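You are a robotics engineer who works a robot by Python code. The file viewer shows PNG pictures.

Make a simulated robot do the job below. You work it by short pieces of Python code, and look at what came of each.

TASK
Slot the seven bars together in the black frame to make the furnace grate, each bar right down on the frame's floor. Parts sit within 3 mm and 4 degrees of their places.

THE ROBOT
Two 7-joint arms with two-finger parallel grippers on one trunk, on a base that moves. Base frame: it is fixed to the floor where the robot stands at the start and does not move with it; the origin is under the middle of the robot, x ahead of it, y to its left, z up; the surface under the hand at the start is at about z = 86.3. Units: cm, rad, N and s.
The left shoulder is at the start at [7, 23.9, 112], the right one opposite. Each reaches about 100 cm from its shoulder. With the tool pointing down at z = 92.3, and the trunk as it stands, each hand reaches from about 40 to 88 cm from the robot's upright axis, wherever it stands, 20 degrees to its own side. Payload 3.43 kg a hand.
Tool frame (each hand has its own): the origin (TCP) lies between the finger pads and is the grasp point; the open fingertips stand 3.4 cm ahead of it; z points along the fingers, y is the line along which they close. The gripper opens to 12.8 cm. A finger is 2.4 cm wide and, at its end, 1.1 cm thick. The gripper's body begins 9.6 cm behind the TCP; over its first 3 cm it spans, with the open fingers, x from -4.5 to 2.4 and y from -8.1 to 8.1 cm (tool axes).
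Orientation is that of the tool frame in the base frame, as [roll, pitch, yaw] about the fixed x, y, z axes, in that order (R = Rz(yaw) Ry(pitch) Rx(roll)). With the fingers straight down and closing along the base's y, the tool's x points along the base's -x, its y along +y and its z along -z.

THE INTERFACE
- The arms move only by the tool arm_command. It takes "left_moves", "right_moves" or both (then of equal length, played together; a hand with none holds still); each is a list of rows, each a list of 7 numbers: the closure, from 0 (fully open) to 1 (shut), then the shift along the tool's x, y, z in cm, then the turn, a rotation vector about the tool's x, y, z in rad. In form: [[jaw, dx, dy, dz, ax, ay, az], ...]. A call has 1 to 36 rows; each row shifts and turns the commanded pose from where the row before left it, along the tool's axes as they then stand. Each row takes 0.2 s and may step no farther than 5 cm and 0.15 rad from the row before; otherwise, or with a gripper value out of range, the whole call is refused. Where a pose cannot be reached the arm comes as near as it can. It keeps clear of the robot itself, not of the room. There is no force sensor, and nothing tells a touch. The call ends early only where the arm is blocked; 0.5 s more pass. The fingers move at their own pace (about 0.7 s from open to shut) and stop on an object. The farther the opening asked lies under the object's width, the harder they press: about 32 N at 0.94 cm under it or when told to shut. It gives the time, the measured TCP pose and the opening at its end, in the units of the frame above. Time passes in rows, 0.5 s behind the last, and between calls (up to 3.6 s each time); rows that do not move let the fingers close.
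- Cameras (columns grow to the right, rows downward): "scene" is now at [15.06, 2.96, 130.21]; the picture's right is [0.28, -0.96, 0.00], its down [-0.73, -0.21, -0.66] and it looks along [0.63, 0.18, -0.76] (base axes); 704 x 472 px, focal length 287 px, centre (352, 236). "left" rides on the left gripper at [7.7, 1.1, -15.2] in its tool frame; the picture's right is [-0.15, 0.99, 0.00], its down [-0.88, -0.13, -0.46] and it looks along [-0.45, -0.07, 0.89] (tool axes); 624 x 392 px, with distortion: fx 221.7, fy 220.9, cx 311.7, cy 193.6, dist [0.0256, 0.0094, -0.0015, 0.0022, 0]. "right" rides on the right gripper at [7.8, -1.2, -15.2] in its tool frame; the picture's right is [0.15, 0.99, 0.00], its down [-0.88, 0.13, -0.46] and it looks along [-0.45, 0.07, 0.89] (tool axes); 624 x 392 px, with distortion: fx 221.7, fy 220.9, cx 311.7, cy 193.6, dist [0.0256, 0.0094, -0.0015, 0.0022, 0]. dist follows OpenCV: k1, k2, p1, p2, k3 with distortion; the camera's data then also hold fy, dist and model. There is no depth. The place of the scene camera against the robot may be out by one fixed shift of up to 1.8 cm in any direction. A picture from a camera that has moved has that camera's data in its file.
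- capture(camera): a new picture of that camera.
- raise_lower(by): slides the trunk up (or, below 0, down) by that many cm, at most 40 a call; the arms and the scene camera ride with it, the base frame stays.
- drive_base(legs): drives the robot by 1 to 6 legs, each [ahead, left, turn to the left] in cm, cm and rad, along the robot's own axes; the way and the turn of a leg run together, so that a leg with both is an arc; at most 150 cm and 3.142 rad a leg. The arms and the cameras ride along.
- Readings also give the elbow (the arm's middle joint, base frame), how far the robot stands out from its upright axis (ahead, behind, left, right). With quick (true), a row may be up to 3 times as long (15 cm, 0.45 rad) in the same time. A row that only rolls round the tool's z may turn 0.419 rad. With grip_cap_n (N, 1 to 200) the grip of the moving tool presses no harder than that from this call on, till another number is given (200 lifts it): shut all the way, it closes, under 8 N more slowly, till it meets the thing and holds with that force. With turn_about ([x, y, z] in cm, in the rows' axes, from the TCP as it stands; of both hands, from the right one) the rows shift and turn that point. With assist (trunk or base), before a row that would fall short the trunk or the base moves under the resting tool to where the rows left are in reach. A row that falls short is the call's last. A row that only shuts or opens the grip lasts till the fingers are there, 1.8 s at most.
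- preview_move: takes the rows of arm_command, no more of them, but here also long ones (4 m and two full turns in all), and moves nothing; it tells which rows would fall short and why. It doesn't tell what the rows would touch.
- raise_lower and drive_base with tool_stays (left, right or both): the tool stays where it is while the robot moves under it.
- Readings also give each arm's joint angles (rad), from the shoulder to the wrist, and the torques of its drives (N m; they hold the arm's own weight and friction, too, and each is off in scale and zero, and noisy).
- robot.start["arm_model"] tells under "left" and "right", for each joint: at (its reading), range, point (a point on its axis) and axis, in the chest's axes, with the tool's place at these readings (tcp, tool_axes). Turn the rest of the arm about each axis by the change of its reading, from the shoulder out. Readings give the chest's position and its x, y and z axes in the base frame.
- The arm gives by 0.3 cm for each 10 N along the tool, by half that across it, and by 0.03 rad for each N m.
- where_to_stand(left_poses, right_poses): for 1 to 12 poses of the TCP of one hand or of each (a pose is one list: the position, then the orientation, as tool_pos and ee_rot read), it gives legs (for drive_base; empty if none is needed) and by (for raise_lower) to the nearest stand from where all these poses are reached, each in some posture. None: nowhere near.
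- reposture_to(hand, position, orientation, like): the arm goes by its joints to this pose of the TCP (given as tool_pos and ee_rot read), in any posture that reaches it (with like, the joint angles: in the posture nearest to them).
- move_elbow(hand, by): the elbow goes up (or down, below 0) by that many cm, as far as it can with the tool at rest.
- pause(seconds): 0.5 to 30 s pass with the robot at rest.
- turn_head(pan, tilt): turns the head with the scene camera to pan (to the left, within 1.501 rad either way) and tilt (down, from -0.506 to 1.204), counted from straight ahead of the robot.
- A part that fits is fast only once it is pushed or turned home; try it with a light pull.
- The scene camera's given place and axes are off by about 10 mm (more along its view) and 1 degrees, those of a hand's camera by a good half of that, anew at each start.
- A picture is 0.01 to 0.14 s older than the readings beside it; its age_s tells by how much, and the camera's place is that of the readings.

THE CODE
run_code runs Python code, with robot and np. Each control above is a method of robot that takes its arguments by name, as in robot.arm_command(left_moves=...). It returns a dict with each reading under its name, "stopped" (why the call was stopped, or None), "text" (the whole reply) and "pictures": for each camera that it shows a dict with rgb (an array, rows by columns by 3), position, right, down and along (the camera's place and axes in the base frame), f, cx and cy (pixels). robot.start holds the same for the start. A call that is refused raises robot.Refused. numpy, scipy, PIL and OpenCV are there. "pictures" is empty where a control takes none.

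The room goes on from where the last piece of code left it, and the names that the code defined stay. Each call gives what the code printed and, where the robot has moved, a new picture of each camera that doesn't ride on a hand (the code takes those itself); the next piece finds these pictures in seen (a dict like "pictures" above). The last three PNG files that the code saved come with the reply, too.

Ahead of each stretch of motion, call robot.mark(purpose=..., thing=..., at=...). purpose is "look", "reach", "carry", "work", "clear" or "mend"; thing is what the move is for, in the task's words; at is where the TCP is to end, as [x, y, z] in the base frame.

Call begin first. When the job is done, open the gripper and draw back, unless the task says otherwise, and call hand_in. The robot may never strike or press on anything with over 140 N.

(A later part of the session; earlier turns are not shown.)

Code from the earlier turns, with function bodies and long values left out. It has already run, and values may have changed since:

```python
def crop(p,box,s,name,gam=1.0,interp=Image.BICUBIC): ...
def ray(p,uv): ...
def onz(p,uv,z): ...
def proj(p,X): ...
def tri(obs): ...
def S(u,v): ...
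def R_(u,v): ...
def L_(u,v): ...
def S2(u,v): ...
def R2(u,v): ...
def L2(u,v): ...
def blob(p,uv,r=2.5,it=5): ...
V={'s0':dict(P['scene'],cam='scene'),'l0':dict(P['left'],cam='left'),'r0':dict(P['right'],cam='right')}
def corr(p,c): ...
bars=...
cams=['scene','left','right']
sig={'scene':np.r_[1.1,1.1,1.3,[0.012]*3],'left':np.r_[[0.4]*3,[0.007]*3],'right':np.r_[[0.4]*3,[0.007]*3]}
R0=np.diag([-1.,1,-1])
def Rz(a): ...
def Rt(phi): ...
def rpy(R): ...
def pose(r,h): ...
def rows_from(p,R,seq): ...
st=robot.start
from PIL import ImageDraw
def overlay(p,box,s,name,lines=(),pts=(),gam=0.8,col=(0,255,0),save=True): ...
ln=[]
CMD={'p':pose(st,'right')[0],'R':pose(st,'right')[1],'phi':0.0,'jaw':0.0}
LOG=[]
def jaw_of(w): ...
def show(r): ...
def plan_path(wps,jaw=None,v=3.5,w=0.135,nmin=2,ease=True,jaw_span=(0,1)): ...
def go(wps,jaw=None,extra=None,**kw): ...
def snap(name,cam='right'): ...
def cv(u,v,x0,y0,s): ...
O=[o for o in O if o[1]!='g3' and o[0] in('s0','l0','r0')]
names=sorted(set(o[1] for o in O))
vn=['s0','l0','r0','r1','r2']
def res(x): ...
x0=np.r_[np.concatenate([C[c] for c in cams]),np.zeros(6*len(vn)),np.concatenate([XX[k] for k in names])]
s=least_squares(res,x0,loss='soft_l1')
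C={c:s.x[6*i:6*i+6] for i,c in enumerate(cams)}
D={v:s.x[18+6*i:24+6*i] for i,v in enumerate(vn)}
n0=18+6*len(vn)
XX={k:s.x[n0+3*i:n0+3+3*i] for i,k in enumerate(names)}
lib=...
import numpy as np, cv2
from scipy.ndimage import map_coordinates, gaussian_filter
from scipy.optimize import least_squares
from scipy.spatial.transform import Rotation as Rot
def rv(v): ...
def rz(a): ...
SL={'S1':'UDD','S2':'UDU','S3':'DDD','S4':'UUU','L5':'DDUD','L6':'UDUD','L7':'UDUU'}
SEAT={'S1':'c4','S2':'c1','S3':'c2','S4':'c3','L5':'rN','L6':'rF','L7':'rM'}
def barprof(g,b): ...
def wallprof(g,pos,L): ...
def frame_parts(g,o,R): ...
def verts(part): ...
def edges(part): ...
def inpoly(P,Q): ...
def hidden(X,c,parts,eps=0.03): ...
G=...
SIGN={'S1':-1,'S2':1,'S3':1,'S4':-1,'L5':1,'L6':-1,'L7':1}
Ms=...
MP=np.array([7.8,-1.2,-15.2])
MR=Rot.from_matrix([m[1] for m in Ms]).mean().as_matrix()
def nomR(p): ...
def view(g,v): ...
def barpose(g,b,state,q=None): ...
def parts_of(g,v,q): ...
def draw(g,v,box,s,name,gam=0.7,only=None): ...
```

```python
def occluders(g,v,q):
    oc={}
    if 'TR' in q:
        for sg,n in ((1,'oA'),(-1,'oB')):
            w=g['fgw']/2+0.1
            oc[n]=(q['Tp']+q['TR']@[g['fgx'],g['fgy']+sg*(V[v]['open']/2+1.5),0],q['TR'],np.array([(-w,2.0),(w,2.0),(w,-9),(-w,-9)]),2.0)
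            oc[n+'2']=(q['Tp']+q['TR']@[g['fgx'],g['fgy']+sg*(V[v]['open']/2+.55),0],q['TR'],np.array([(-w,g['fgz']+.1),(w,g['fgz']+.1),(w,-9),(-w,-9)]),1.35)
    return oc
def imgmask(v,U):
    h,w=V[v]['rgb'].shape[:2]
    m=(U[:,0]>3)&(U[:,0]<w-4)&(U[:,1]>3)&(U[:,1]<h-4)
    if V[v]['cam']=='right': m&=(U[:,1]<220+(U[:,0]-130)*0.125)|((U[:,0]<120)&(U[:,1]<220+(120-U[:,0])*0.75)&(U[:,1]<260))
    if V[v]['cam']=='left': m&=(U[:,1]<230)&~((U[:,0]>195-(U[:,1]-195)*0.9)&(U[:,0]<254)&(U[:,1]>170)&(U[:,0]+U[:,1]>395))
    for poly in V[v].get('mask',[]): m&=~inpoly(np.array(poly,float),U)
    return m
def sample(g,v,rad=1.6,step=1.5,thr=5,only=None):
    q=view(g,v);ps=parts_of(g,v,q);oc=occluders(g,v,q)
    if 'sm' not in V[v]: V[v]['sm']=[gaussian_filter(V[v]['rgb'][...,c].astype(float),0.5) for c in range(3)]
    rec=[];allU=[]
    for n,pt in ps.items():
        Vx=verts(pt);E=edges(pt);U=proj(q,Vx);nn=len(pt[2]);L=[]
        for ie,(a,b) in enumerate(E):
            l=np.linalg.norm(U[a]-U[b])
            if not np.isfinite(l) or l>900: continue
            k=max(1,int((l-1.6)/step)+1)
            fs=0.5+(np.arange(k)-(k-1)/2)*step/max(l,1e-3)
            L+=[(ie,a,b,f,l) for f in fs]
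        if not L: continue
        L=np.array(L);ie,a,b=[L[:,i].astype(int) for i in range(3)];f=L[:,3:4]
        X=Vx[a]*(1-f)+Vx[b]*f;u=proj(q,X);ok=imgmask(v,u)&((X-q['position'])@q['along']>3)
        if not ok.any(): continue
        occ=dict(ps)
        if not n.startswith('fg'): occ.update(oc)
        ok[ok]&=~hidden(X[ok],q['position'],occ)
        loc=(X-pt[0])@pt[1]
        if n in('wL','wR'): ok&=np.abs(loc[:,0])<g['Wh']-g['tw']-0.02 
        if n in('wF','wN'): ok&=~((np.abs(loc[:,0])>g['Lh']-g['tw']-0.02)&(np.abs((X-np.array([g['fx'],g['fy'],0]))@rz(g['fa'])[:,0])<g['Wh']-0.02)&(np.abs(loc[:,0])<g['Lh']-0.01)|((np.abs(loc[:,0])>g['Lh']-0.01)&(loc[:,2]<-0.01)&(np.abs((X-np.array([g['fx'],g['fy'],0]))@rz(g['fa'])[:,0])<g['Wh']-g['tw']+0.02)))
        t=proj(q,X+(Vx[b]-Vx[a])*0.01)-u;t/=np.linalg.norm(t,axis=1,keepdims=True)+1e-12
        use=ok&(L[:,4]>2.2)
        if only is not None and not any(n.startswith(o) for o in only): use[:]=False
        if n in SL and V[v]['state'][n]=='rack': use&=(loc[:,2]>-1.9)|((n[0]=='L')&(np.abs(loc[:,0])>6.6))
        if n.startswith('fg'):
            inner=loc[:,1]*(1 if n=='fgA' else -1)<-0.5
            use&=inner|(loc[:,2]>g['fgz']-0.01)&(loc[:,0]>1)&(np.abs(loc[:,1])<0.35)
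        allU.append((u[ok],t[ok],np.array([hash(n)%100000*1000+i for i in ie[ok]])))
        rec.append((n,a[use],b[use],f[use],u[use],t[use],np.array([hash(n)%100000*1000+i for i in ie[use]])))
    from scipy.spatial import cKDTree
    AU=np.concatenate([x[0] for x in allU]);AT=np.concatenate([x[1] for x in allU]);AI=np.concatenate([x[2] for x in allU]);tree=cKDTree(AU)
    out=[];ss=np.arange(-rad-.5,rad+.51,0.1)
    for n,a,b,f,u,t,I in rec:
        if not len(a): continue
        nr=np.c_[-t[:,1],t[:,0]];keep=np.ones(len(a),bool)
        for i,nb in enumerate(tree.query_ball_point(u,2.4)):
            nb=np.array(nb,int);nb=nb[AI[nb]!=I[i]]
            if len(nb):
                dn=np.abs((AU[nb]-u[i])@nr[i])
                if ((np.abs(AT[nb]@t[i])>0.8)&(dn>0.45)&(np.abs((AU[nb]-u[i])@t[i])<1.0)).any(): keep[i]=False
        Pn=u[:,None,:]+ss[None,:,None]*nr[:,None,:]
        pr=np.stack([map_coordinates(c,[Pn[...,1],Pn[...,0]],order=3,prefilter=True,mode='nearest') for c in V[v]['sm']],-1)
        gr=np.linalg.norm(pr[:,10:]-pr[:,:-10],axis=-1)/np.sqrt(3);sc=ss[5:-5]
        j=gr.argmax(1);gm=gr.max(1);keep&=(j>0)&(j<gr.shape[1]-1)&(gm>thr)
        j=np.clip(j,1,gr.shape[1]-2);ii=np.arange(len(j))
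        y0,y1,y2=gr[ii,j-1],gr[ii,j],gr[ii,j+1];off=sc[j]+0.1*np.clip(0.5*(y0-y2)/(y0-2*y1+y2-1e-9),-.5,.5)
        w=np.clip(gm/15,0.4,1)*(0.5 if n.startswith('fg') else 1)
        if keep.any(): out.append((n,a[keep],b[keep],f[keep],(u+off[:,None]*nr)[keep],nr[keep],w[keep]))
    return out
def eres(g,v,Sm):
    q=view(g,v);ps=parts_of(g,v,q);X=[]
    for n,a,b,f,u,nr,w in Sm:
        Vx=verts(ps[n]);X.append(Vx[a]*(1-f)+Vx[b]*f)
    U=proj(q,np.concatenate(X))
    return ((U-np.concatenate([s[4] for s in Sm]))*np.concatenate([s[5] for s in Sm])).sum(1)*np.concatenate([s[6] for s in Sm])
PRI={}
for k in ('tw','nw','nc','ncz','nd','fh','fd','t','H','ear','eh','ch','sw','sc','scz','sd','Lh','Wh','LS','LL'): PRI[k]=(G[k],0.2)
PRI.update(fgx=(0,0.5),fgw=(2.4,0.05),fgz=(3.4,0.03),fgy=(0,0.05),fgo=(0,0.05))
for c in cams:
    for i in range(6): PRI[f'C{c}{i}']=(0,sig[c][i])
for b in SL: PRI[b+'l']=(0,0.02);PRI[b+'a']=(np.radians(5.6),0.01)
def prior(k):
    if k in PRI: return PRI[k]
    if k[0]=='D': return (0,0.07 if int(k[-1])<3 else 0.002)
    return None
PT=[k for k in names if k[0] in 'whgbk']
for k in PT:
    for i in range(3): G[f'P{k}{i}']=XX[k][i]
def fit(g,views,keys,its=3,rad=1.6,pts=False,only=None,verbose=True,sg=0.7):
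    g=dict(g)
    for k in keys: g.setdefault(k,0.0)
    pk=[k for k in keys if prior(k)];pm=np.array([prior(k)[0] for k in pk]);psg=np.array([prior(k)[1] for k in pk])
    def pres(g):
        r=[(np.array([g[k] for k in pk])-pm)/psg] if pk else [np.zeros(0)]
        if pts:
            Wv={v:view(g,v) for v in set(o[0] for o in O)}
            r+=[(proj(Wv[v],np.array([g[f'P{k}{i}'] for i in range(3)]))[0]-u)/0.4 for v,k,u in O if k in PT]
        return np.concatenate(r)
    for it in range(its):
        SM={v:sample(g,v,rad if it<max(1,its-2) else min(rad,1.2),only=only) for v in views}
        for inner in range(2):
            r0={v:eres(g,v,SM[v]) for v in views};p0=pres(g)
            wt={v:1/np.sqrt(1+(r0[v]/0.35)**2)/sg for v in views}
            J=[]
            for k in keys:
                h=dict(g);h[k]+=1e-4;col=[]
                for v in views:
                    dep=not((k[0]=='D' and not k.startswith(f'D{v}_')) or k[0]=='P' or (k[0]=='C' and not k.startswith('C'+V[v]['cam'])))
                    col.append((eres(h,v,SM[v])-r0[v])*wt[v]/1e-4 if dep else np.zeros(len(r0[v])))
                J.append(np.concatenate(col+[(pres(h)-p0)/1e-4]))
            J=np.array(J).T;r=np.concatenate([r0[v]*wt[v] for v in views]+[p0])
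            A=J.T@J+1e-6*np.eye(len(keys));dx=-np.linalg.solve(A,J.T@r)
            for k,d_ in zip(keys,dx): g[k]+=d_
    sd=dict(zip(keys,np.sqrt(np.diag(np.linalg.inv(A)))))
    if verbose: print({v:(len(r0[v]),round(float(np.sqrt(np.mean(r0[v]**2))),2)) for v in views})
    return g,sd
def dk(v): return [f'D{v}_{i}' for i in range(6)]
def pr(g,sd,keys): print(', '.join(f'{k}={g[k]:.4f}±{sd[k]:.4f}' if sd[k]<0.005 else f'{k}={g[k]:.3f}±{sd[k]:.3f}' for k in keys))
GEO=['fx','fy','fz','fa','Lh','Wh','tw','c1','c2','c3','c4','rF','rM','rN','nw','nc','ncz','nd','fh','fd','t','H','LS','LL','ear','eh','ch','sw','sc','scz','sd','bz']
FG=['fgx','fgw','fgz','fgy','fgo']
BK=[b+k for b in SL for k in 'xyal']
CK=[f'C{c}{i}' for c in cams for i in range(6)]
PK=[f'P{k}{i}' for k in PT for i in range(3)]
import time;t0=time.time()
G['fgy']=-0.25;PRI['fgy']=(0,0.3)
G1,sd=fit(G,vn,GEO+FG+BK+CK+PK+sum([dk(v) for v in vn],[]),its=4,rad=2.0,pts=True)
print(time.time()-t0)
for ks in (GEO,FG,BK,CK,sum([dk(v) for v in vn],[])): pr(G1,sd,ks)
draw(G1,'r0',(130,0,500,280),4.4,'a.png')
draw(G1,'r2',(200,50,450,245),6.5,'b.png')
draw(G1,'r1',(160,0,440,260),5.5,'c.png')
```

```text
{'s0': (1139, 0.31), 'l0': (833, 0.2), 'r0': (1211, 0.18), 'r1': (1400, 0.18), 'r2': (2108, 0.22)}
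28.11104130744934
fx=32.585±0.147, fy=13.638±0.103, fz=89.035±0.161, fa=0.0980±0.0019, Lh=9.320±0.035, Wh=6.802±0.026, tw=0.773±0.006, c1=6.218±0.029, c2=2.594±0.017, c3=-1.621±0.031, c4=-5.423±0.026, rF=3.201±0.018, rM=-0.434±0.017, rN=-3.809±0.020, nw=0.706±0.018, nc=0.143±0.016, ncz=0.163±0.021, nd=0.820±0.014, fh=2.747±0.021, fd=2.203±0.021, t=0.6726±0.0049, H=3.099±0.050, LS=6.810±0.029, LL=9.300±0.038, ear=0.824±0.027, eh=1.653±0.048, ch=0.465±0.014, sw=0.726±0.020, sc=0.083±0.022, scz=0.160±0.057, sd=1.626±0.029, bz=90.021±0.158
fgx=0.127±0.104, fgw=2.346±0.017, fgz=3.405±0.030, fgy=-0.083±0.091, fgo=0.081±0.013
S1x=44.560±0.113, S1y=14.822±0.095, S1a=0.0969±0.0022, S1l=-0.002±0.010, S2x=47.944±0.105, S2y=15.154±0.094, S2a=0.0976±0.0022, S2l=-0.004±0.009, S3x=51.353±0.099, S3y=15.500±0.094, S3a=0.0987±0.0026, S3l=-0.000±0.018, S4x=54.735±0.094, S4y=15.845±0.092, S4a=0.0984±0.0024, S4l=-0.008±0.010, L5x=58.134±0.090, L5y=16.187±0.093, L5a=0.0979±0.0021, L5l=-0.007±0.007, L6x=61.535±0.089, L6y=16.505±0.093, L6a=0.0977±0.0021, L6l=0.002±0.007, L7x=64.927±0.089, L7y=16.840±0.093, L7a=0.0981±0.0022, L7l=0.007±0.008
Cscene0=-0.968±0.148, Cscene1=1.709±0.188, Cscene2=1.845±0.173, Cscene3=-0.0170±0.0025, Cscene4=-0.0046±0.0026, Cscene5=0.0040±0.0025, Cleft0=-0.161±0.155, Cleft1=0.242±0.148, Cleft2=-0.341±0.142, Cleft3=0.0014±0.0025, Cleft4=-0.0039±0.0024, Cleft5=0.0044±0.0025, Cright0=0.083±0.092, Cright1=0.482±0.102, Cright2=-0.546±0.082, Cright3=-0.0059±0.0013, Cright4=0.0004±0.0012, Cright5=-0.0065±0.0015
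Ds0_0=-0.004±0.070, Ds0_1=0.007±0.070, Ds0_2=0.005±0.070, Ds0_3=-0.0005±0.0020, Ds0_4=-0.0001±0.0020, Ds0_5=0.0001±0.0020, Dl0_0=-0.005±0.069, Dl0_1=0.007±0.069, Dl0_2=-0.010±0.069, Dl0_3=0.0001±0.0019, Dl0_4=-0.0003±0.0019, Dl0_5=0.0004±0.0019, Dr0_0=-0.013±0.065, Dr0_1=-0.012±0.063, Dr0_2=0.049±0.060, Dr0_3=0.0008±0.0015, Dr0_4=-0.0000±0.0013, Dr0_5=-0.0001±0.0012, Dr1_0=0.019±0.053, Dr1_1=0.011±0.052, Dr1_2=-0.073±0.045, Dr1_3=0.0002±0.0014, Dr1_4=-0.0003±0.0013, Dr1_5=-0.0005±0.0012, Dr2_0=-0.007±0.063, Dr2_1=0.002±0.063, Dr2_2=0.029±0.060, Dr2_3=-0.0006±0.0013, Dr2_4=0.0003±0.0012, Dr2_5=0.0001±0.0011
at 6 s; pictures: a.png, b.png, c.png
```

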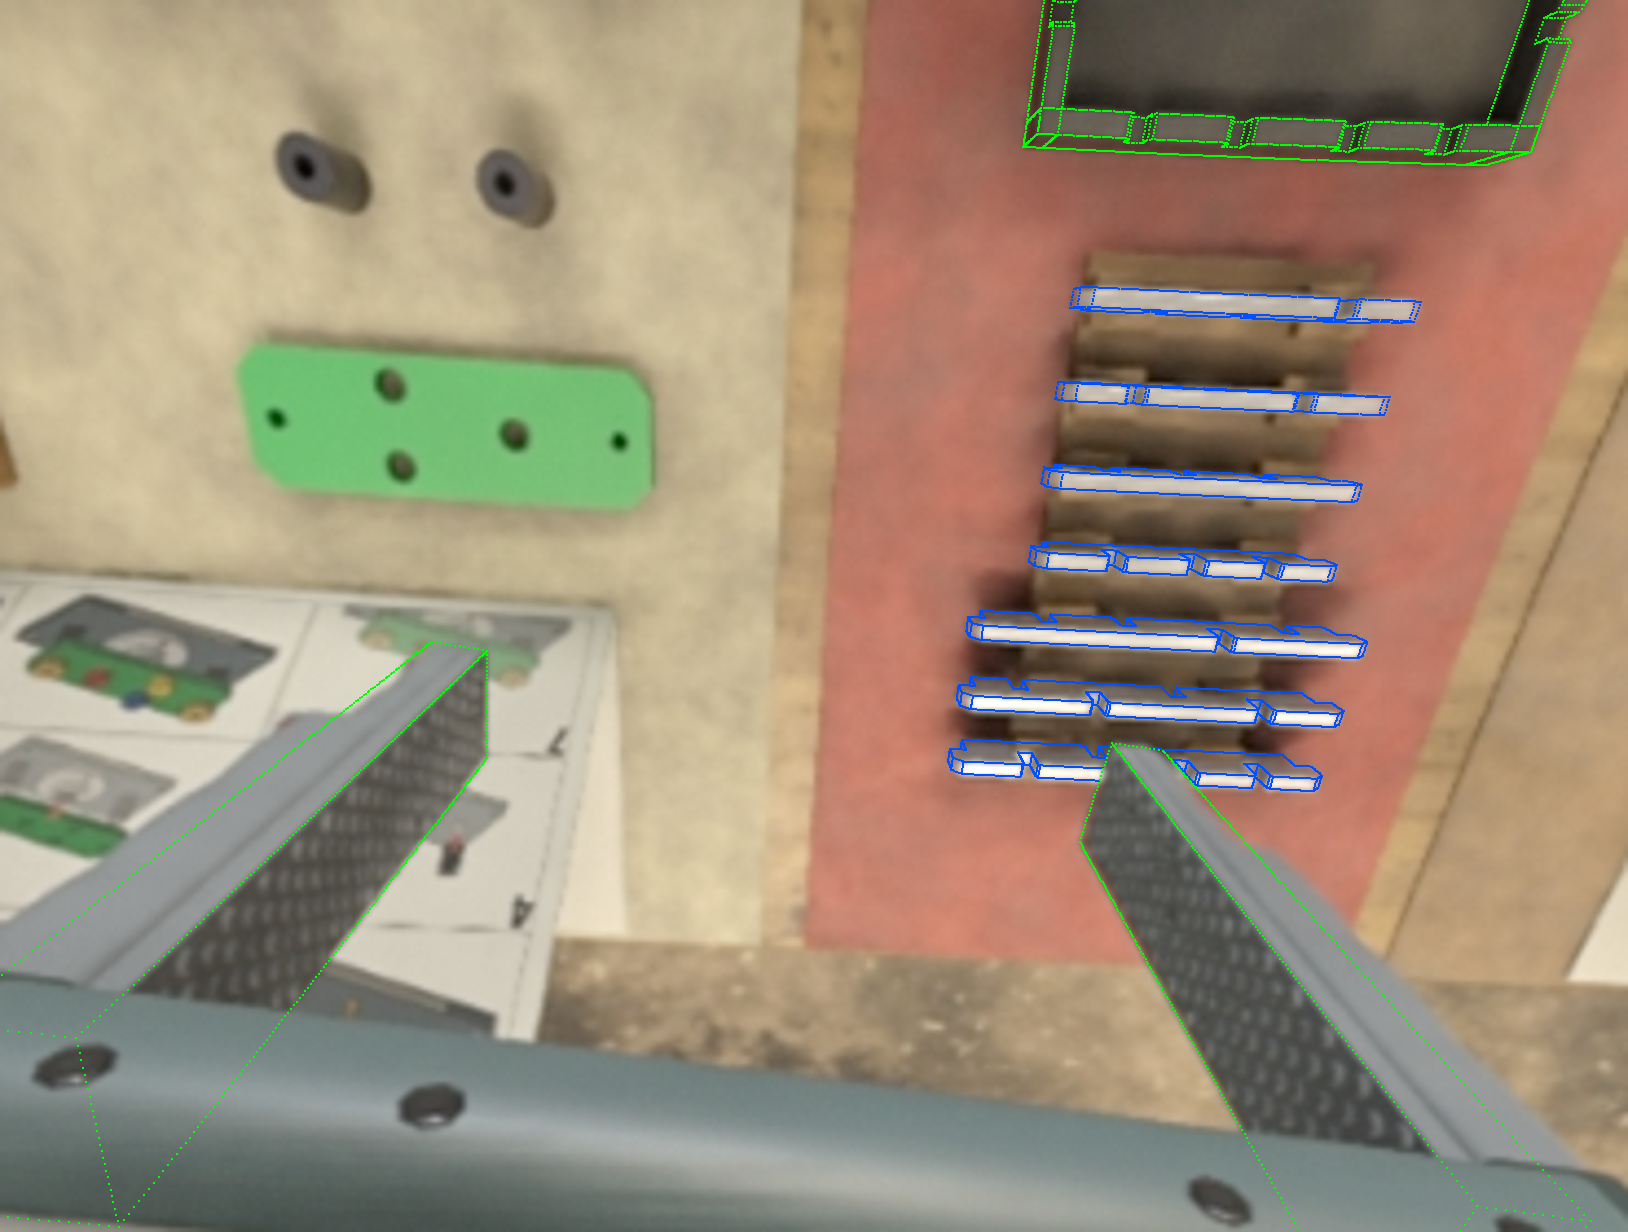

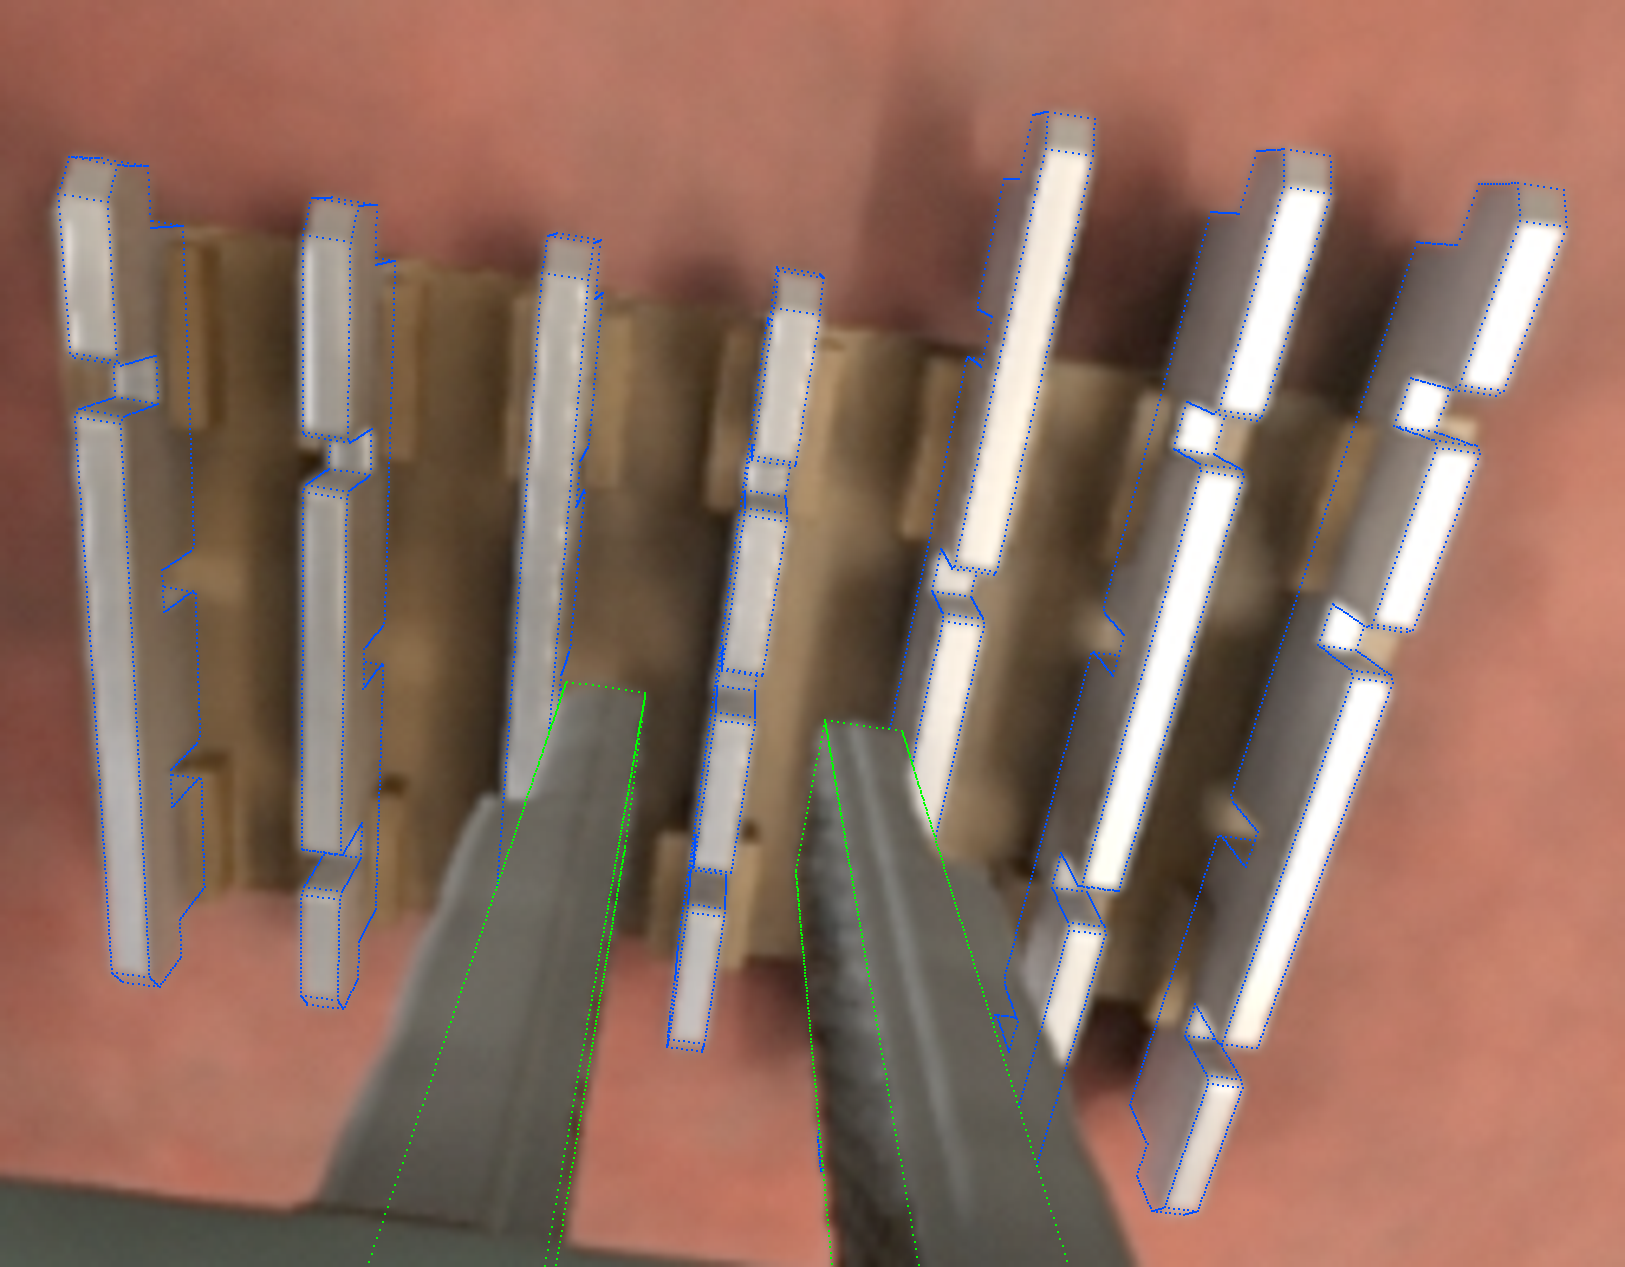

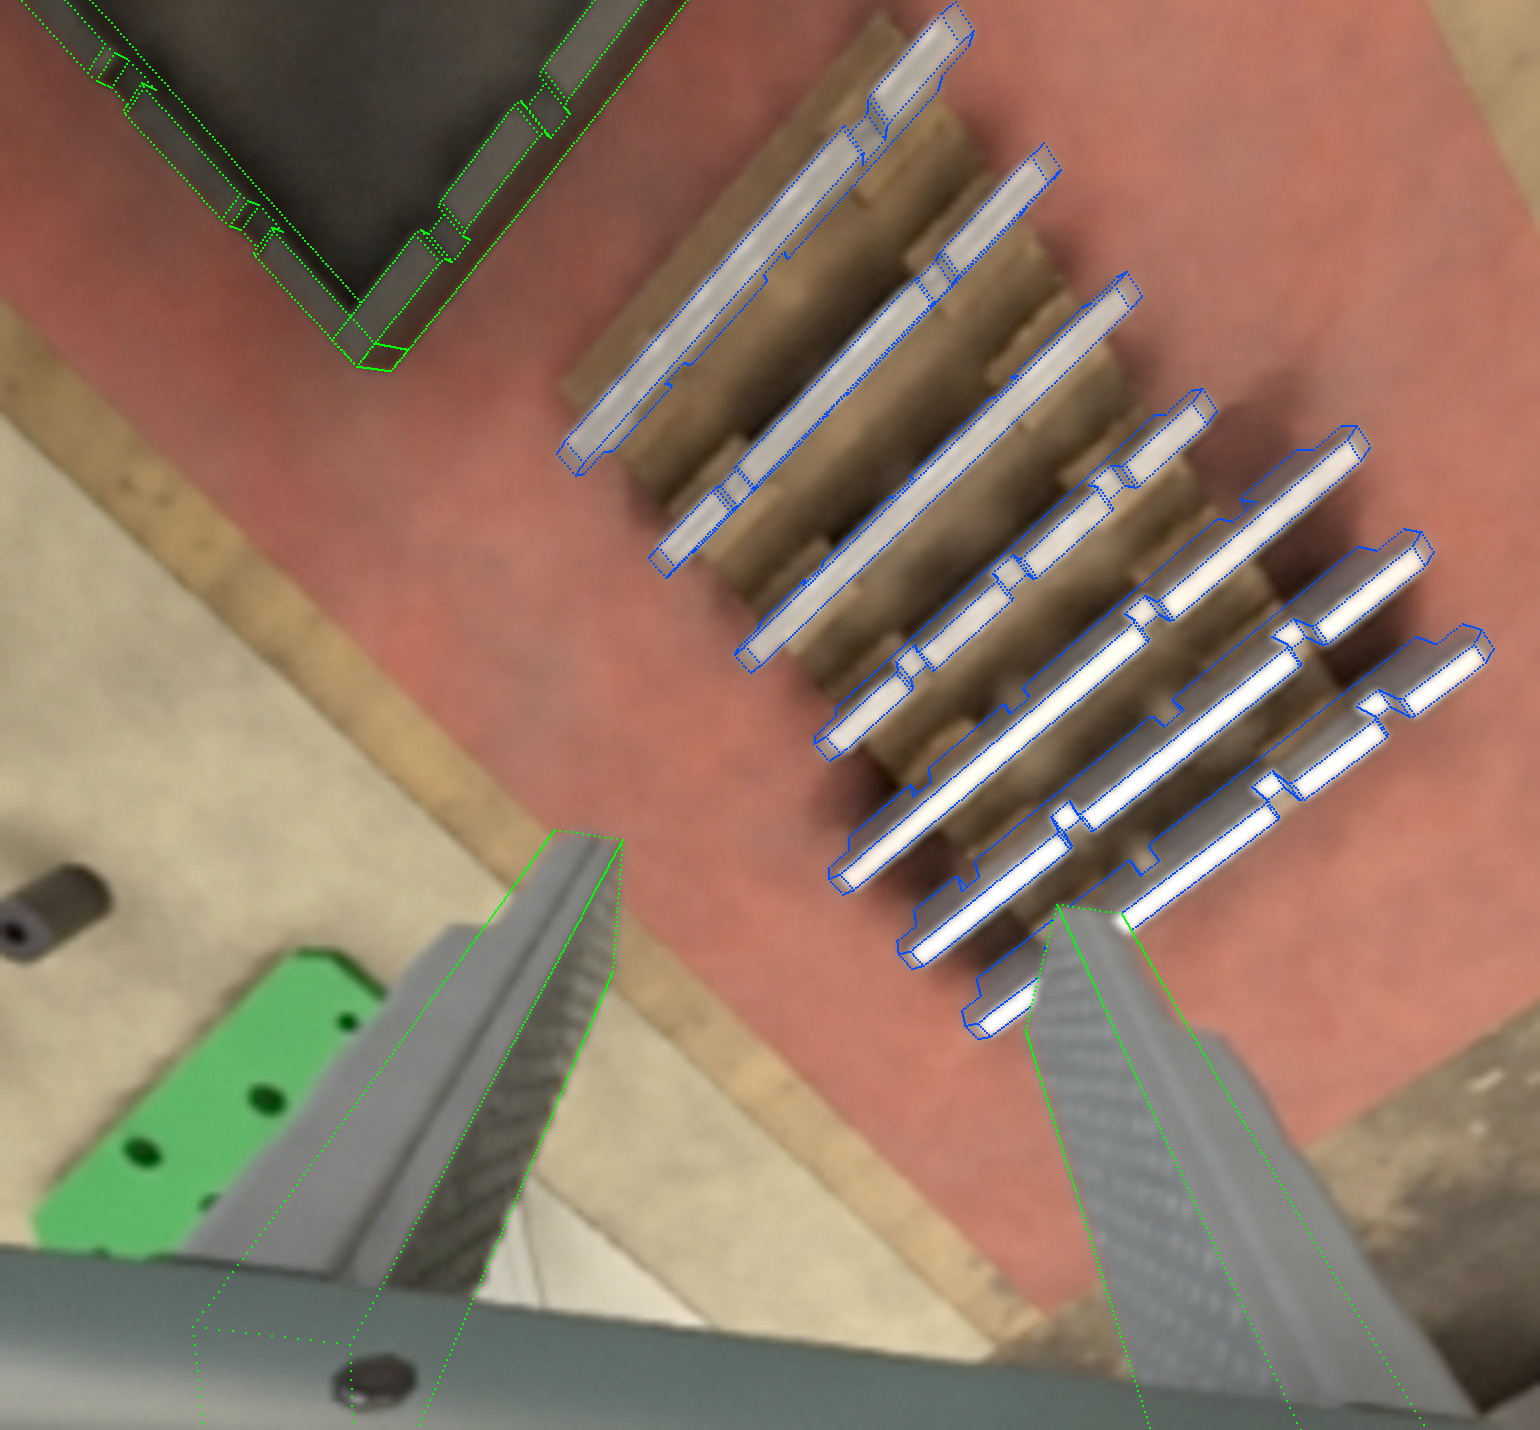

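```python
G=G1
def toolerr(v,g=None):
    q=view(g or G,v);c=V[v]['cmd']
    e=q['Tp']-c[0];er=np.degrees(Rot.from_matrix(q['TR']@Rt(c[1]).T).as_rotvec())
    print(v,'true-cmd',e.round(3),'rot',er.round(2),' reading-cmd',(V[v]['tool'][0]-c[0]).round(2));return e,er
V['r0']['cmd']=(pose(st,'right')[0],0);V['r1']['cmd']=(np.array([55.2,10,110]),-45);V['r2']['cmd']=(np.array([54.7,16.2,97]),-85)
for v in ('r0','r1','r2'): e,er=toolerr(v)
STATE={b:'rack' for b in SL}
def snap(name,cam='right'):
    r=robot.capture(camera=cam)
    V[name]=dict(r['pictures'][cam],cam=cam,tool=pose(LOG[-1],'right'),open=LOG[-1]['right_opening'],cmd=(CMD['p'].copy(),CMD['phi']),state=dict(STATE))
def grasp_pose(b,s,depth=1.6):
    o,R=barpose(G,b,'rack');phi=np.degrees(G[b+'a'])-90
    p=o+R[:,0]*s+[0,0,G['fgz']-depth]-Rt(phi)@[G['fgx'],G['fgy'],0]
    return p,phi
p,phi=grasp_pose('S4',1.38);print(p,phi)
p=p-e;phi-=er[2];print(p,phi)
robot.mark(purpose='reach',thing='short bar with three top slots',at=list(map(float,p)))
r=go([(p[0],p[1]+0.15,94.5,phi),(*p,phi)],v=2.2)
snap('r3')
G,sd=fit(G,['r3'],dk('r3'),its=4,rad=2.5);pr(G,sd,dk('r3'));toolerr('r3')
def rel(b,v):
    q=view(G,v);o,R=barpose(G,b,V[v]['state'][b],q)
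    fo=q['Tp']+q['TR']@[G['fgx'],G['fgy'],G['fgz']]
    print('fingertip centre in bar frame (s,w,z)',((fo-o)@R).round(3),'tool x, z in bar frame',(q['TR'][:,0]@R).round(4),(q['TR'][:,2]@R).round(4))
rel('S4','r3')
draw(G,'r3',(170,0,480,245),5.2,'a.png')
```

```text
r0 true-cmd [-0.061  0.121  0.137] rot [-0.06  0.09 -0.01]  reading-cmd [0. 0. 0.]
r1 true-cmd [-0.103 -0.077  0.373] rot [-0.08  0.03  0.12]  reading-cmd [-0.03  0.    0.33]
r2 true-cmd [-0.135 -0.181  0.186] rot [ 0.09 -0.09 -0.07]  reading-cmd [ 0.04 -0.13  0.18]
[54.96498548 14.35337371 91.82574857] -84.36140023915802
[55.09951855 14.53416206 91.63962103] -84.29519651654994
t 7.1 pos [55.04 14.54 91.86] cmd [55.1  14.53 91.64] phi -84.3 rot err deg [-0.06  0.03 -0.14] open 2.37 stopped None
  q [1.869, -0.068, -1.861, 1.482, -1.239, 1.3, -0.208] tau [19.0, 4.38, 11.52, -4.37, -0.09, 0.38, -0.11] elbow [47.99, -17.86, 123.67] chest [0.43, 0.21, 111.96]
{'r3': (2451, 0.29)}
Dr3_0=-0.086±0.008, Dr3_1=-0.027±0.012, Dr3_2=0.0985±0.0050, Dr3_3=0.0007±0.0007, Dr3_4=0.0010±0.0003, Dr3_5=-0.0014±0.0002
r3 true-cmd [-0.151 -0.067  0.246] rot [ 0.04 -0.05 -0.04]  reading-cmd [-0.06  0.01  0.22]
fingertip centre in bar frame (s,w,z) [ 1.263 -0.015 -1.54 ] tool x, z in bar frame [-1.e+00 -5.e-04  7.e-04] [-7.0e-04 -7.1e-03 -1.0e+00]
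at 7 s; pictures: scene, a.png
```

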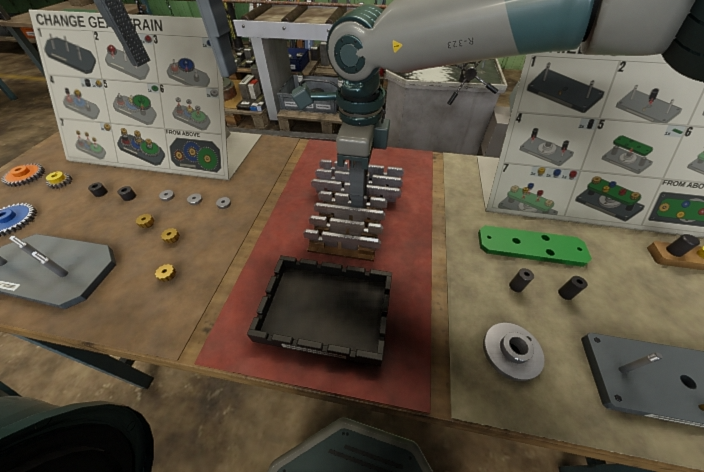

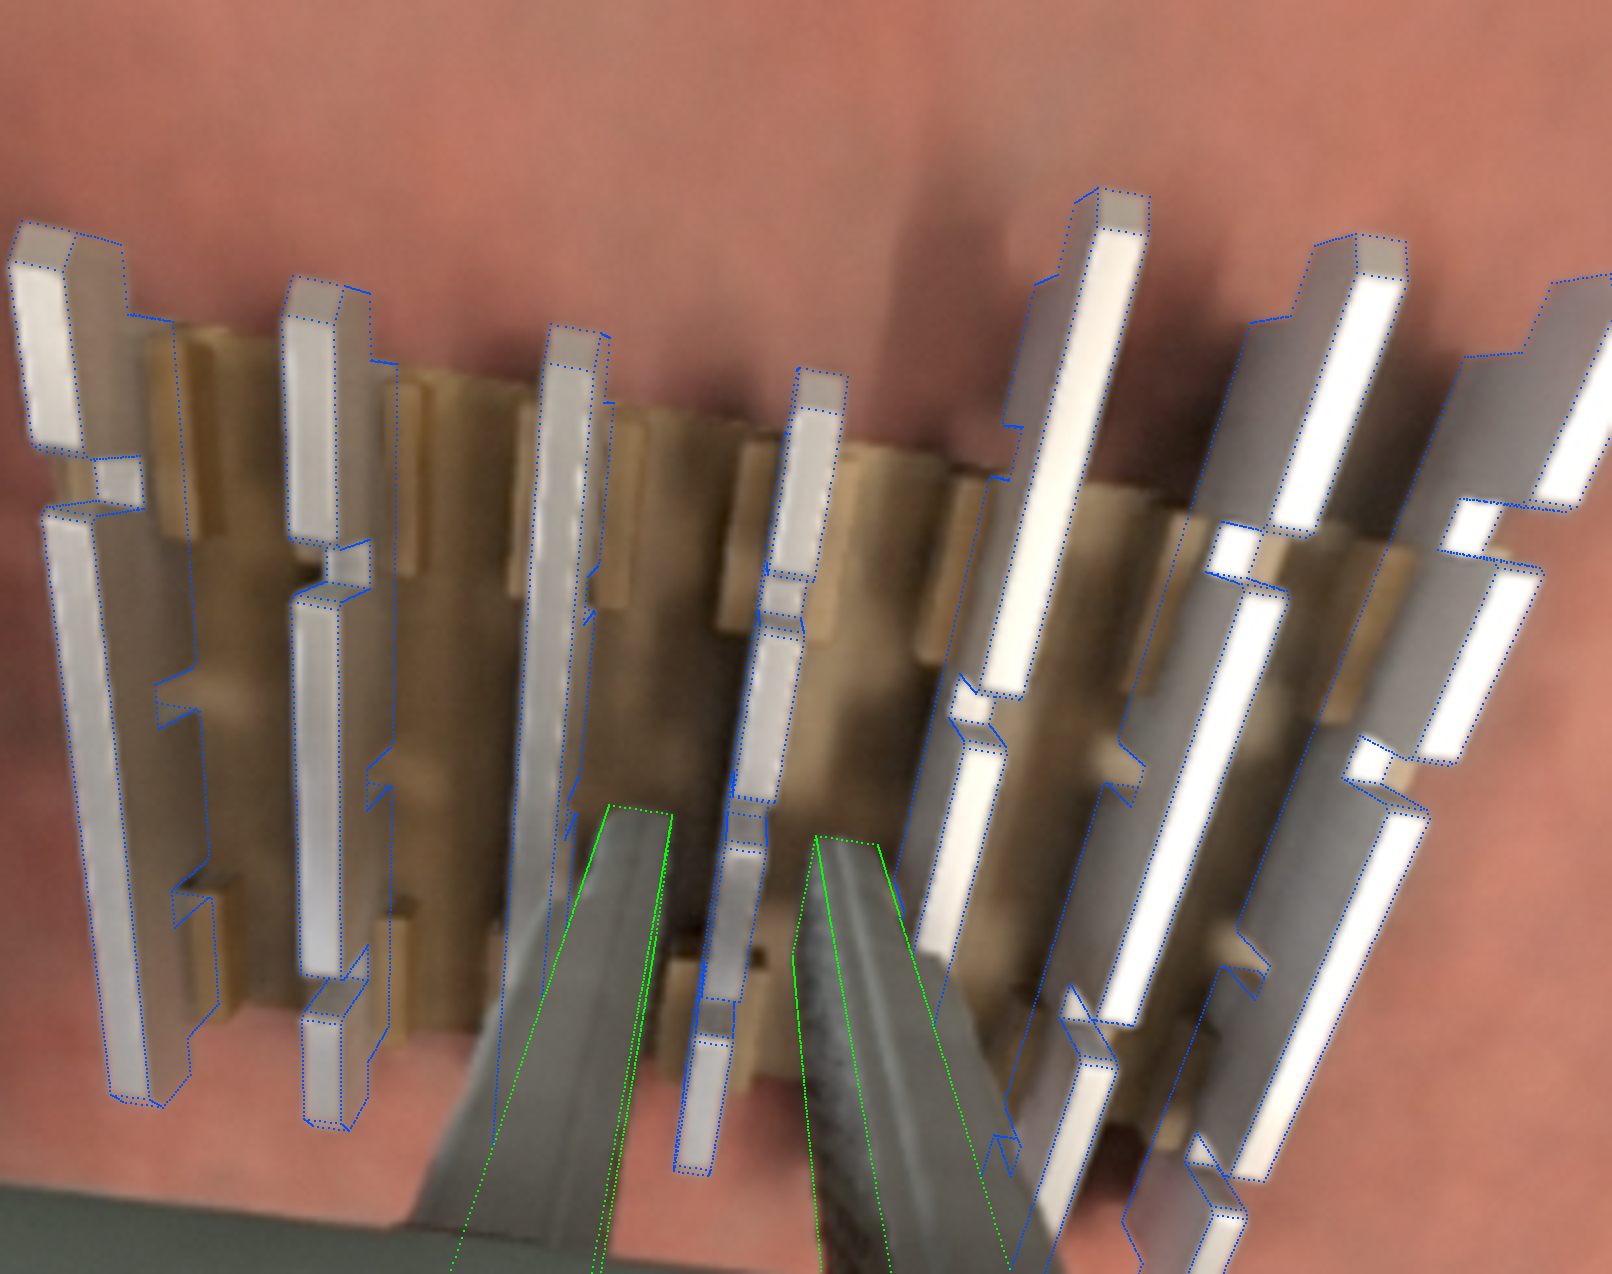

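```python
def grip(j,n=1,**kw):
    r=robot.arm_command(right_moves=[[j,0,0,0,0,0,0]]*n,**kw);CMD['jaw']=j;LOG.append(r);show(r);return r
def barpose(g,b,state,q=None):
    if state=='rack':
        R=rz(g[b+'a']+SIGN[b]*np.pi/2)@rv([g[b+'l']*SIGN[b],0,0])
        return np.array([g[b+'x'],g[b+'y'],g['bz']]),R
    if state[0]=='H':   # held: six numbers in the tool frame
        h=np.array([g[f'{state}{b}{i}'] for i in range(6)])
        Rb=np.diag([1.,-1,-1]) if SIGN[b]>0 else np.diag([-1.,1,-1])
        return q['Tp']+q['TR']@h[:3],q['TR']@rv(h[3:])@Rb
    if state[0]=='Z':   # seated: along, across, up, then small turns
        h=np.array([g.get(f'{state}{b}{i}',0.) for i in range(6)])
        o,R=seat(g,b)
        return o+R@h[:3],R@rv(h[3:])
def seat(g,b):
    R=rz(g['fa']);o=np.array([g['fx'],g['fy'],g['fz']+1.0])
    if b[0]=='S': return o+R[:,1]*g[SEAT[b]],R
    return o+R[:,0]*g[SEAT[b]],R@rz(np.pi/2)
def hk(b,s='H'): return [f'{s}{b}{i}' for i in range(6)]
def set_held(b,v,s='H'):
    q=view(G,v);o,R=barpose(G,b,'rack')
    h=q['TR'].T@(o-q['Tp']);h[1]=G['fgy']
    for i,x in enumerate(np.r_[h,0,0,0]): G[f'{s}{b}{i}']=x;PRI[f'{s}{b}{i}']=(x,[0.1,0.05,0.1,0.01,0.02,0.01][i])
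def tool_for(b,dz=0,off=(0,0),s='H'):
    o,R=seat(G,b);o=o+R@[off[0],off[1],dz]
    h=np.array([G[k] for k in hk(b,s)]);Rb=np.diag([1.,-1,-1]) if SIGN[b]>0 else np.diag([-1.,1,-1])
    TR=R@(rv(h[3:])@Rb).T
    M=TR@R0.T;phi=np.degrees(np.arctan2(M[1,0],M[0,0]))
    phi=phi-360 if (phi>120) else phi
    return o-Rt(phi)@h[:3],phi
set_held('S4','r3')
robot.mark(purpose='reach',thing='short bar with three top slots',at=list(map(float,CMD['p'])))
r=grip(1.0)
STATE['S4']='H';snap('r4')
if 0.2<r['right_opening']<0.8:
    e=np.array([-0.14,-0.1,0.22])
    p,phi=tool_for('S4',3.2);p=p-e;print(p,phi)
    robot.mark(purpose='carry',thing='short bar with three top slots',at=list(map(float,p-[0,0,3.2])))
    c=CMD['p'].copy();f0=CMD['phi']
    go([(c[0],c[1],c[2]+2.2,f0),(c[0],c[1],c[2]+4.3,f0),(c[0]-3,c[1]-.3,c[2]+5.8,f0+10),(p[0]+1.5,p[1],p[2]+1.8,phi-6),(*p,phi)],v=2.8)
    snap('r5');snap('s5','scene');snap('l5','left')
    crop(V['r5'],(120,0,520,260),4,'a.png',0.6)
    crop(V['s5'],(235,220,405,380),8,'b.png',0.6)
    crop(V['l5'],(50,0,240,115),7,'c.png',0.6)
```

```text
t 7.7 pos [55.08 14.5  91.87] cmd [55.1  14.53 91.64] phi -84.3 rot err deg [-0.07  0.14 -0.14] open 0.56 stopped None
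  q [1.869, -0.068, -1.859, 1.48, -1.237, 1.302, -0.209] tau [19.77, 4.02, 11.82, -3.84, -0.12, 0.42, -0.04] elbow [47.99, -17.86, 123.67] chest [0.42, 0.22, 111.96]
[34.25891852 12.3435557  94.88015089] 5.617807425649915
t 11.4 pos [34.26 12.46 94.97] cmd [34.26 12.34 94.88] phi 5.62 rot err deg [-0.01 -0.23  0.03] open 0.56 stopped None
  q [1.892, -0.061, -1.623, 2.07, -1.326, 1.361, -1.143] tau [16.45, 3.96, 11.82, -2.87, -0.05, 0.29, -0.02] elbow [47.54, -18.14, 125.28] chest [0.38, 0.26, 111.72]
at 11 s; pictures: scene, a.png, b.png, c.png
```

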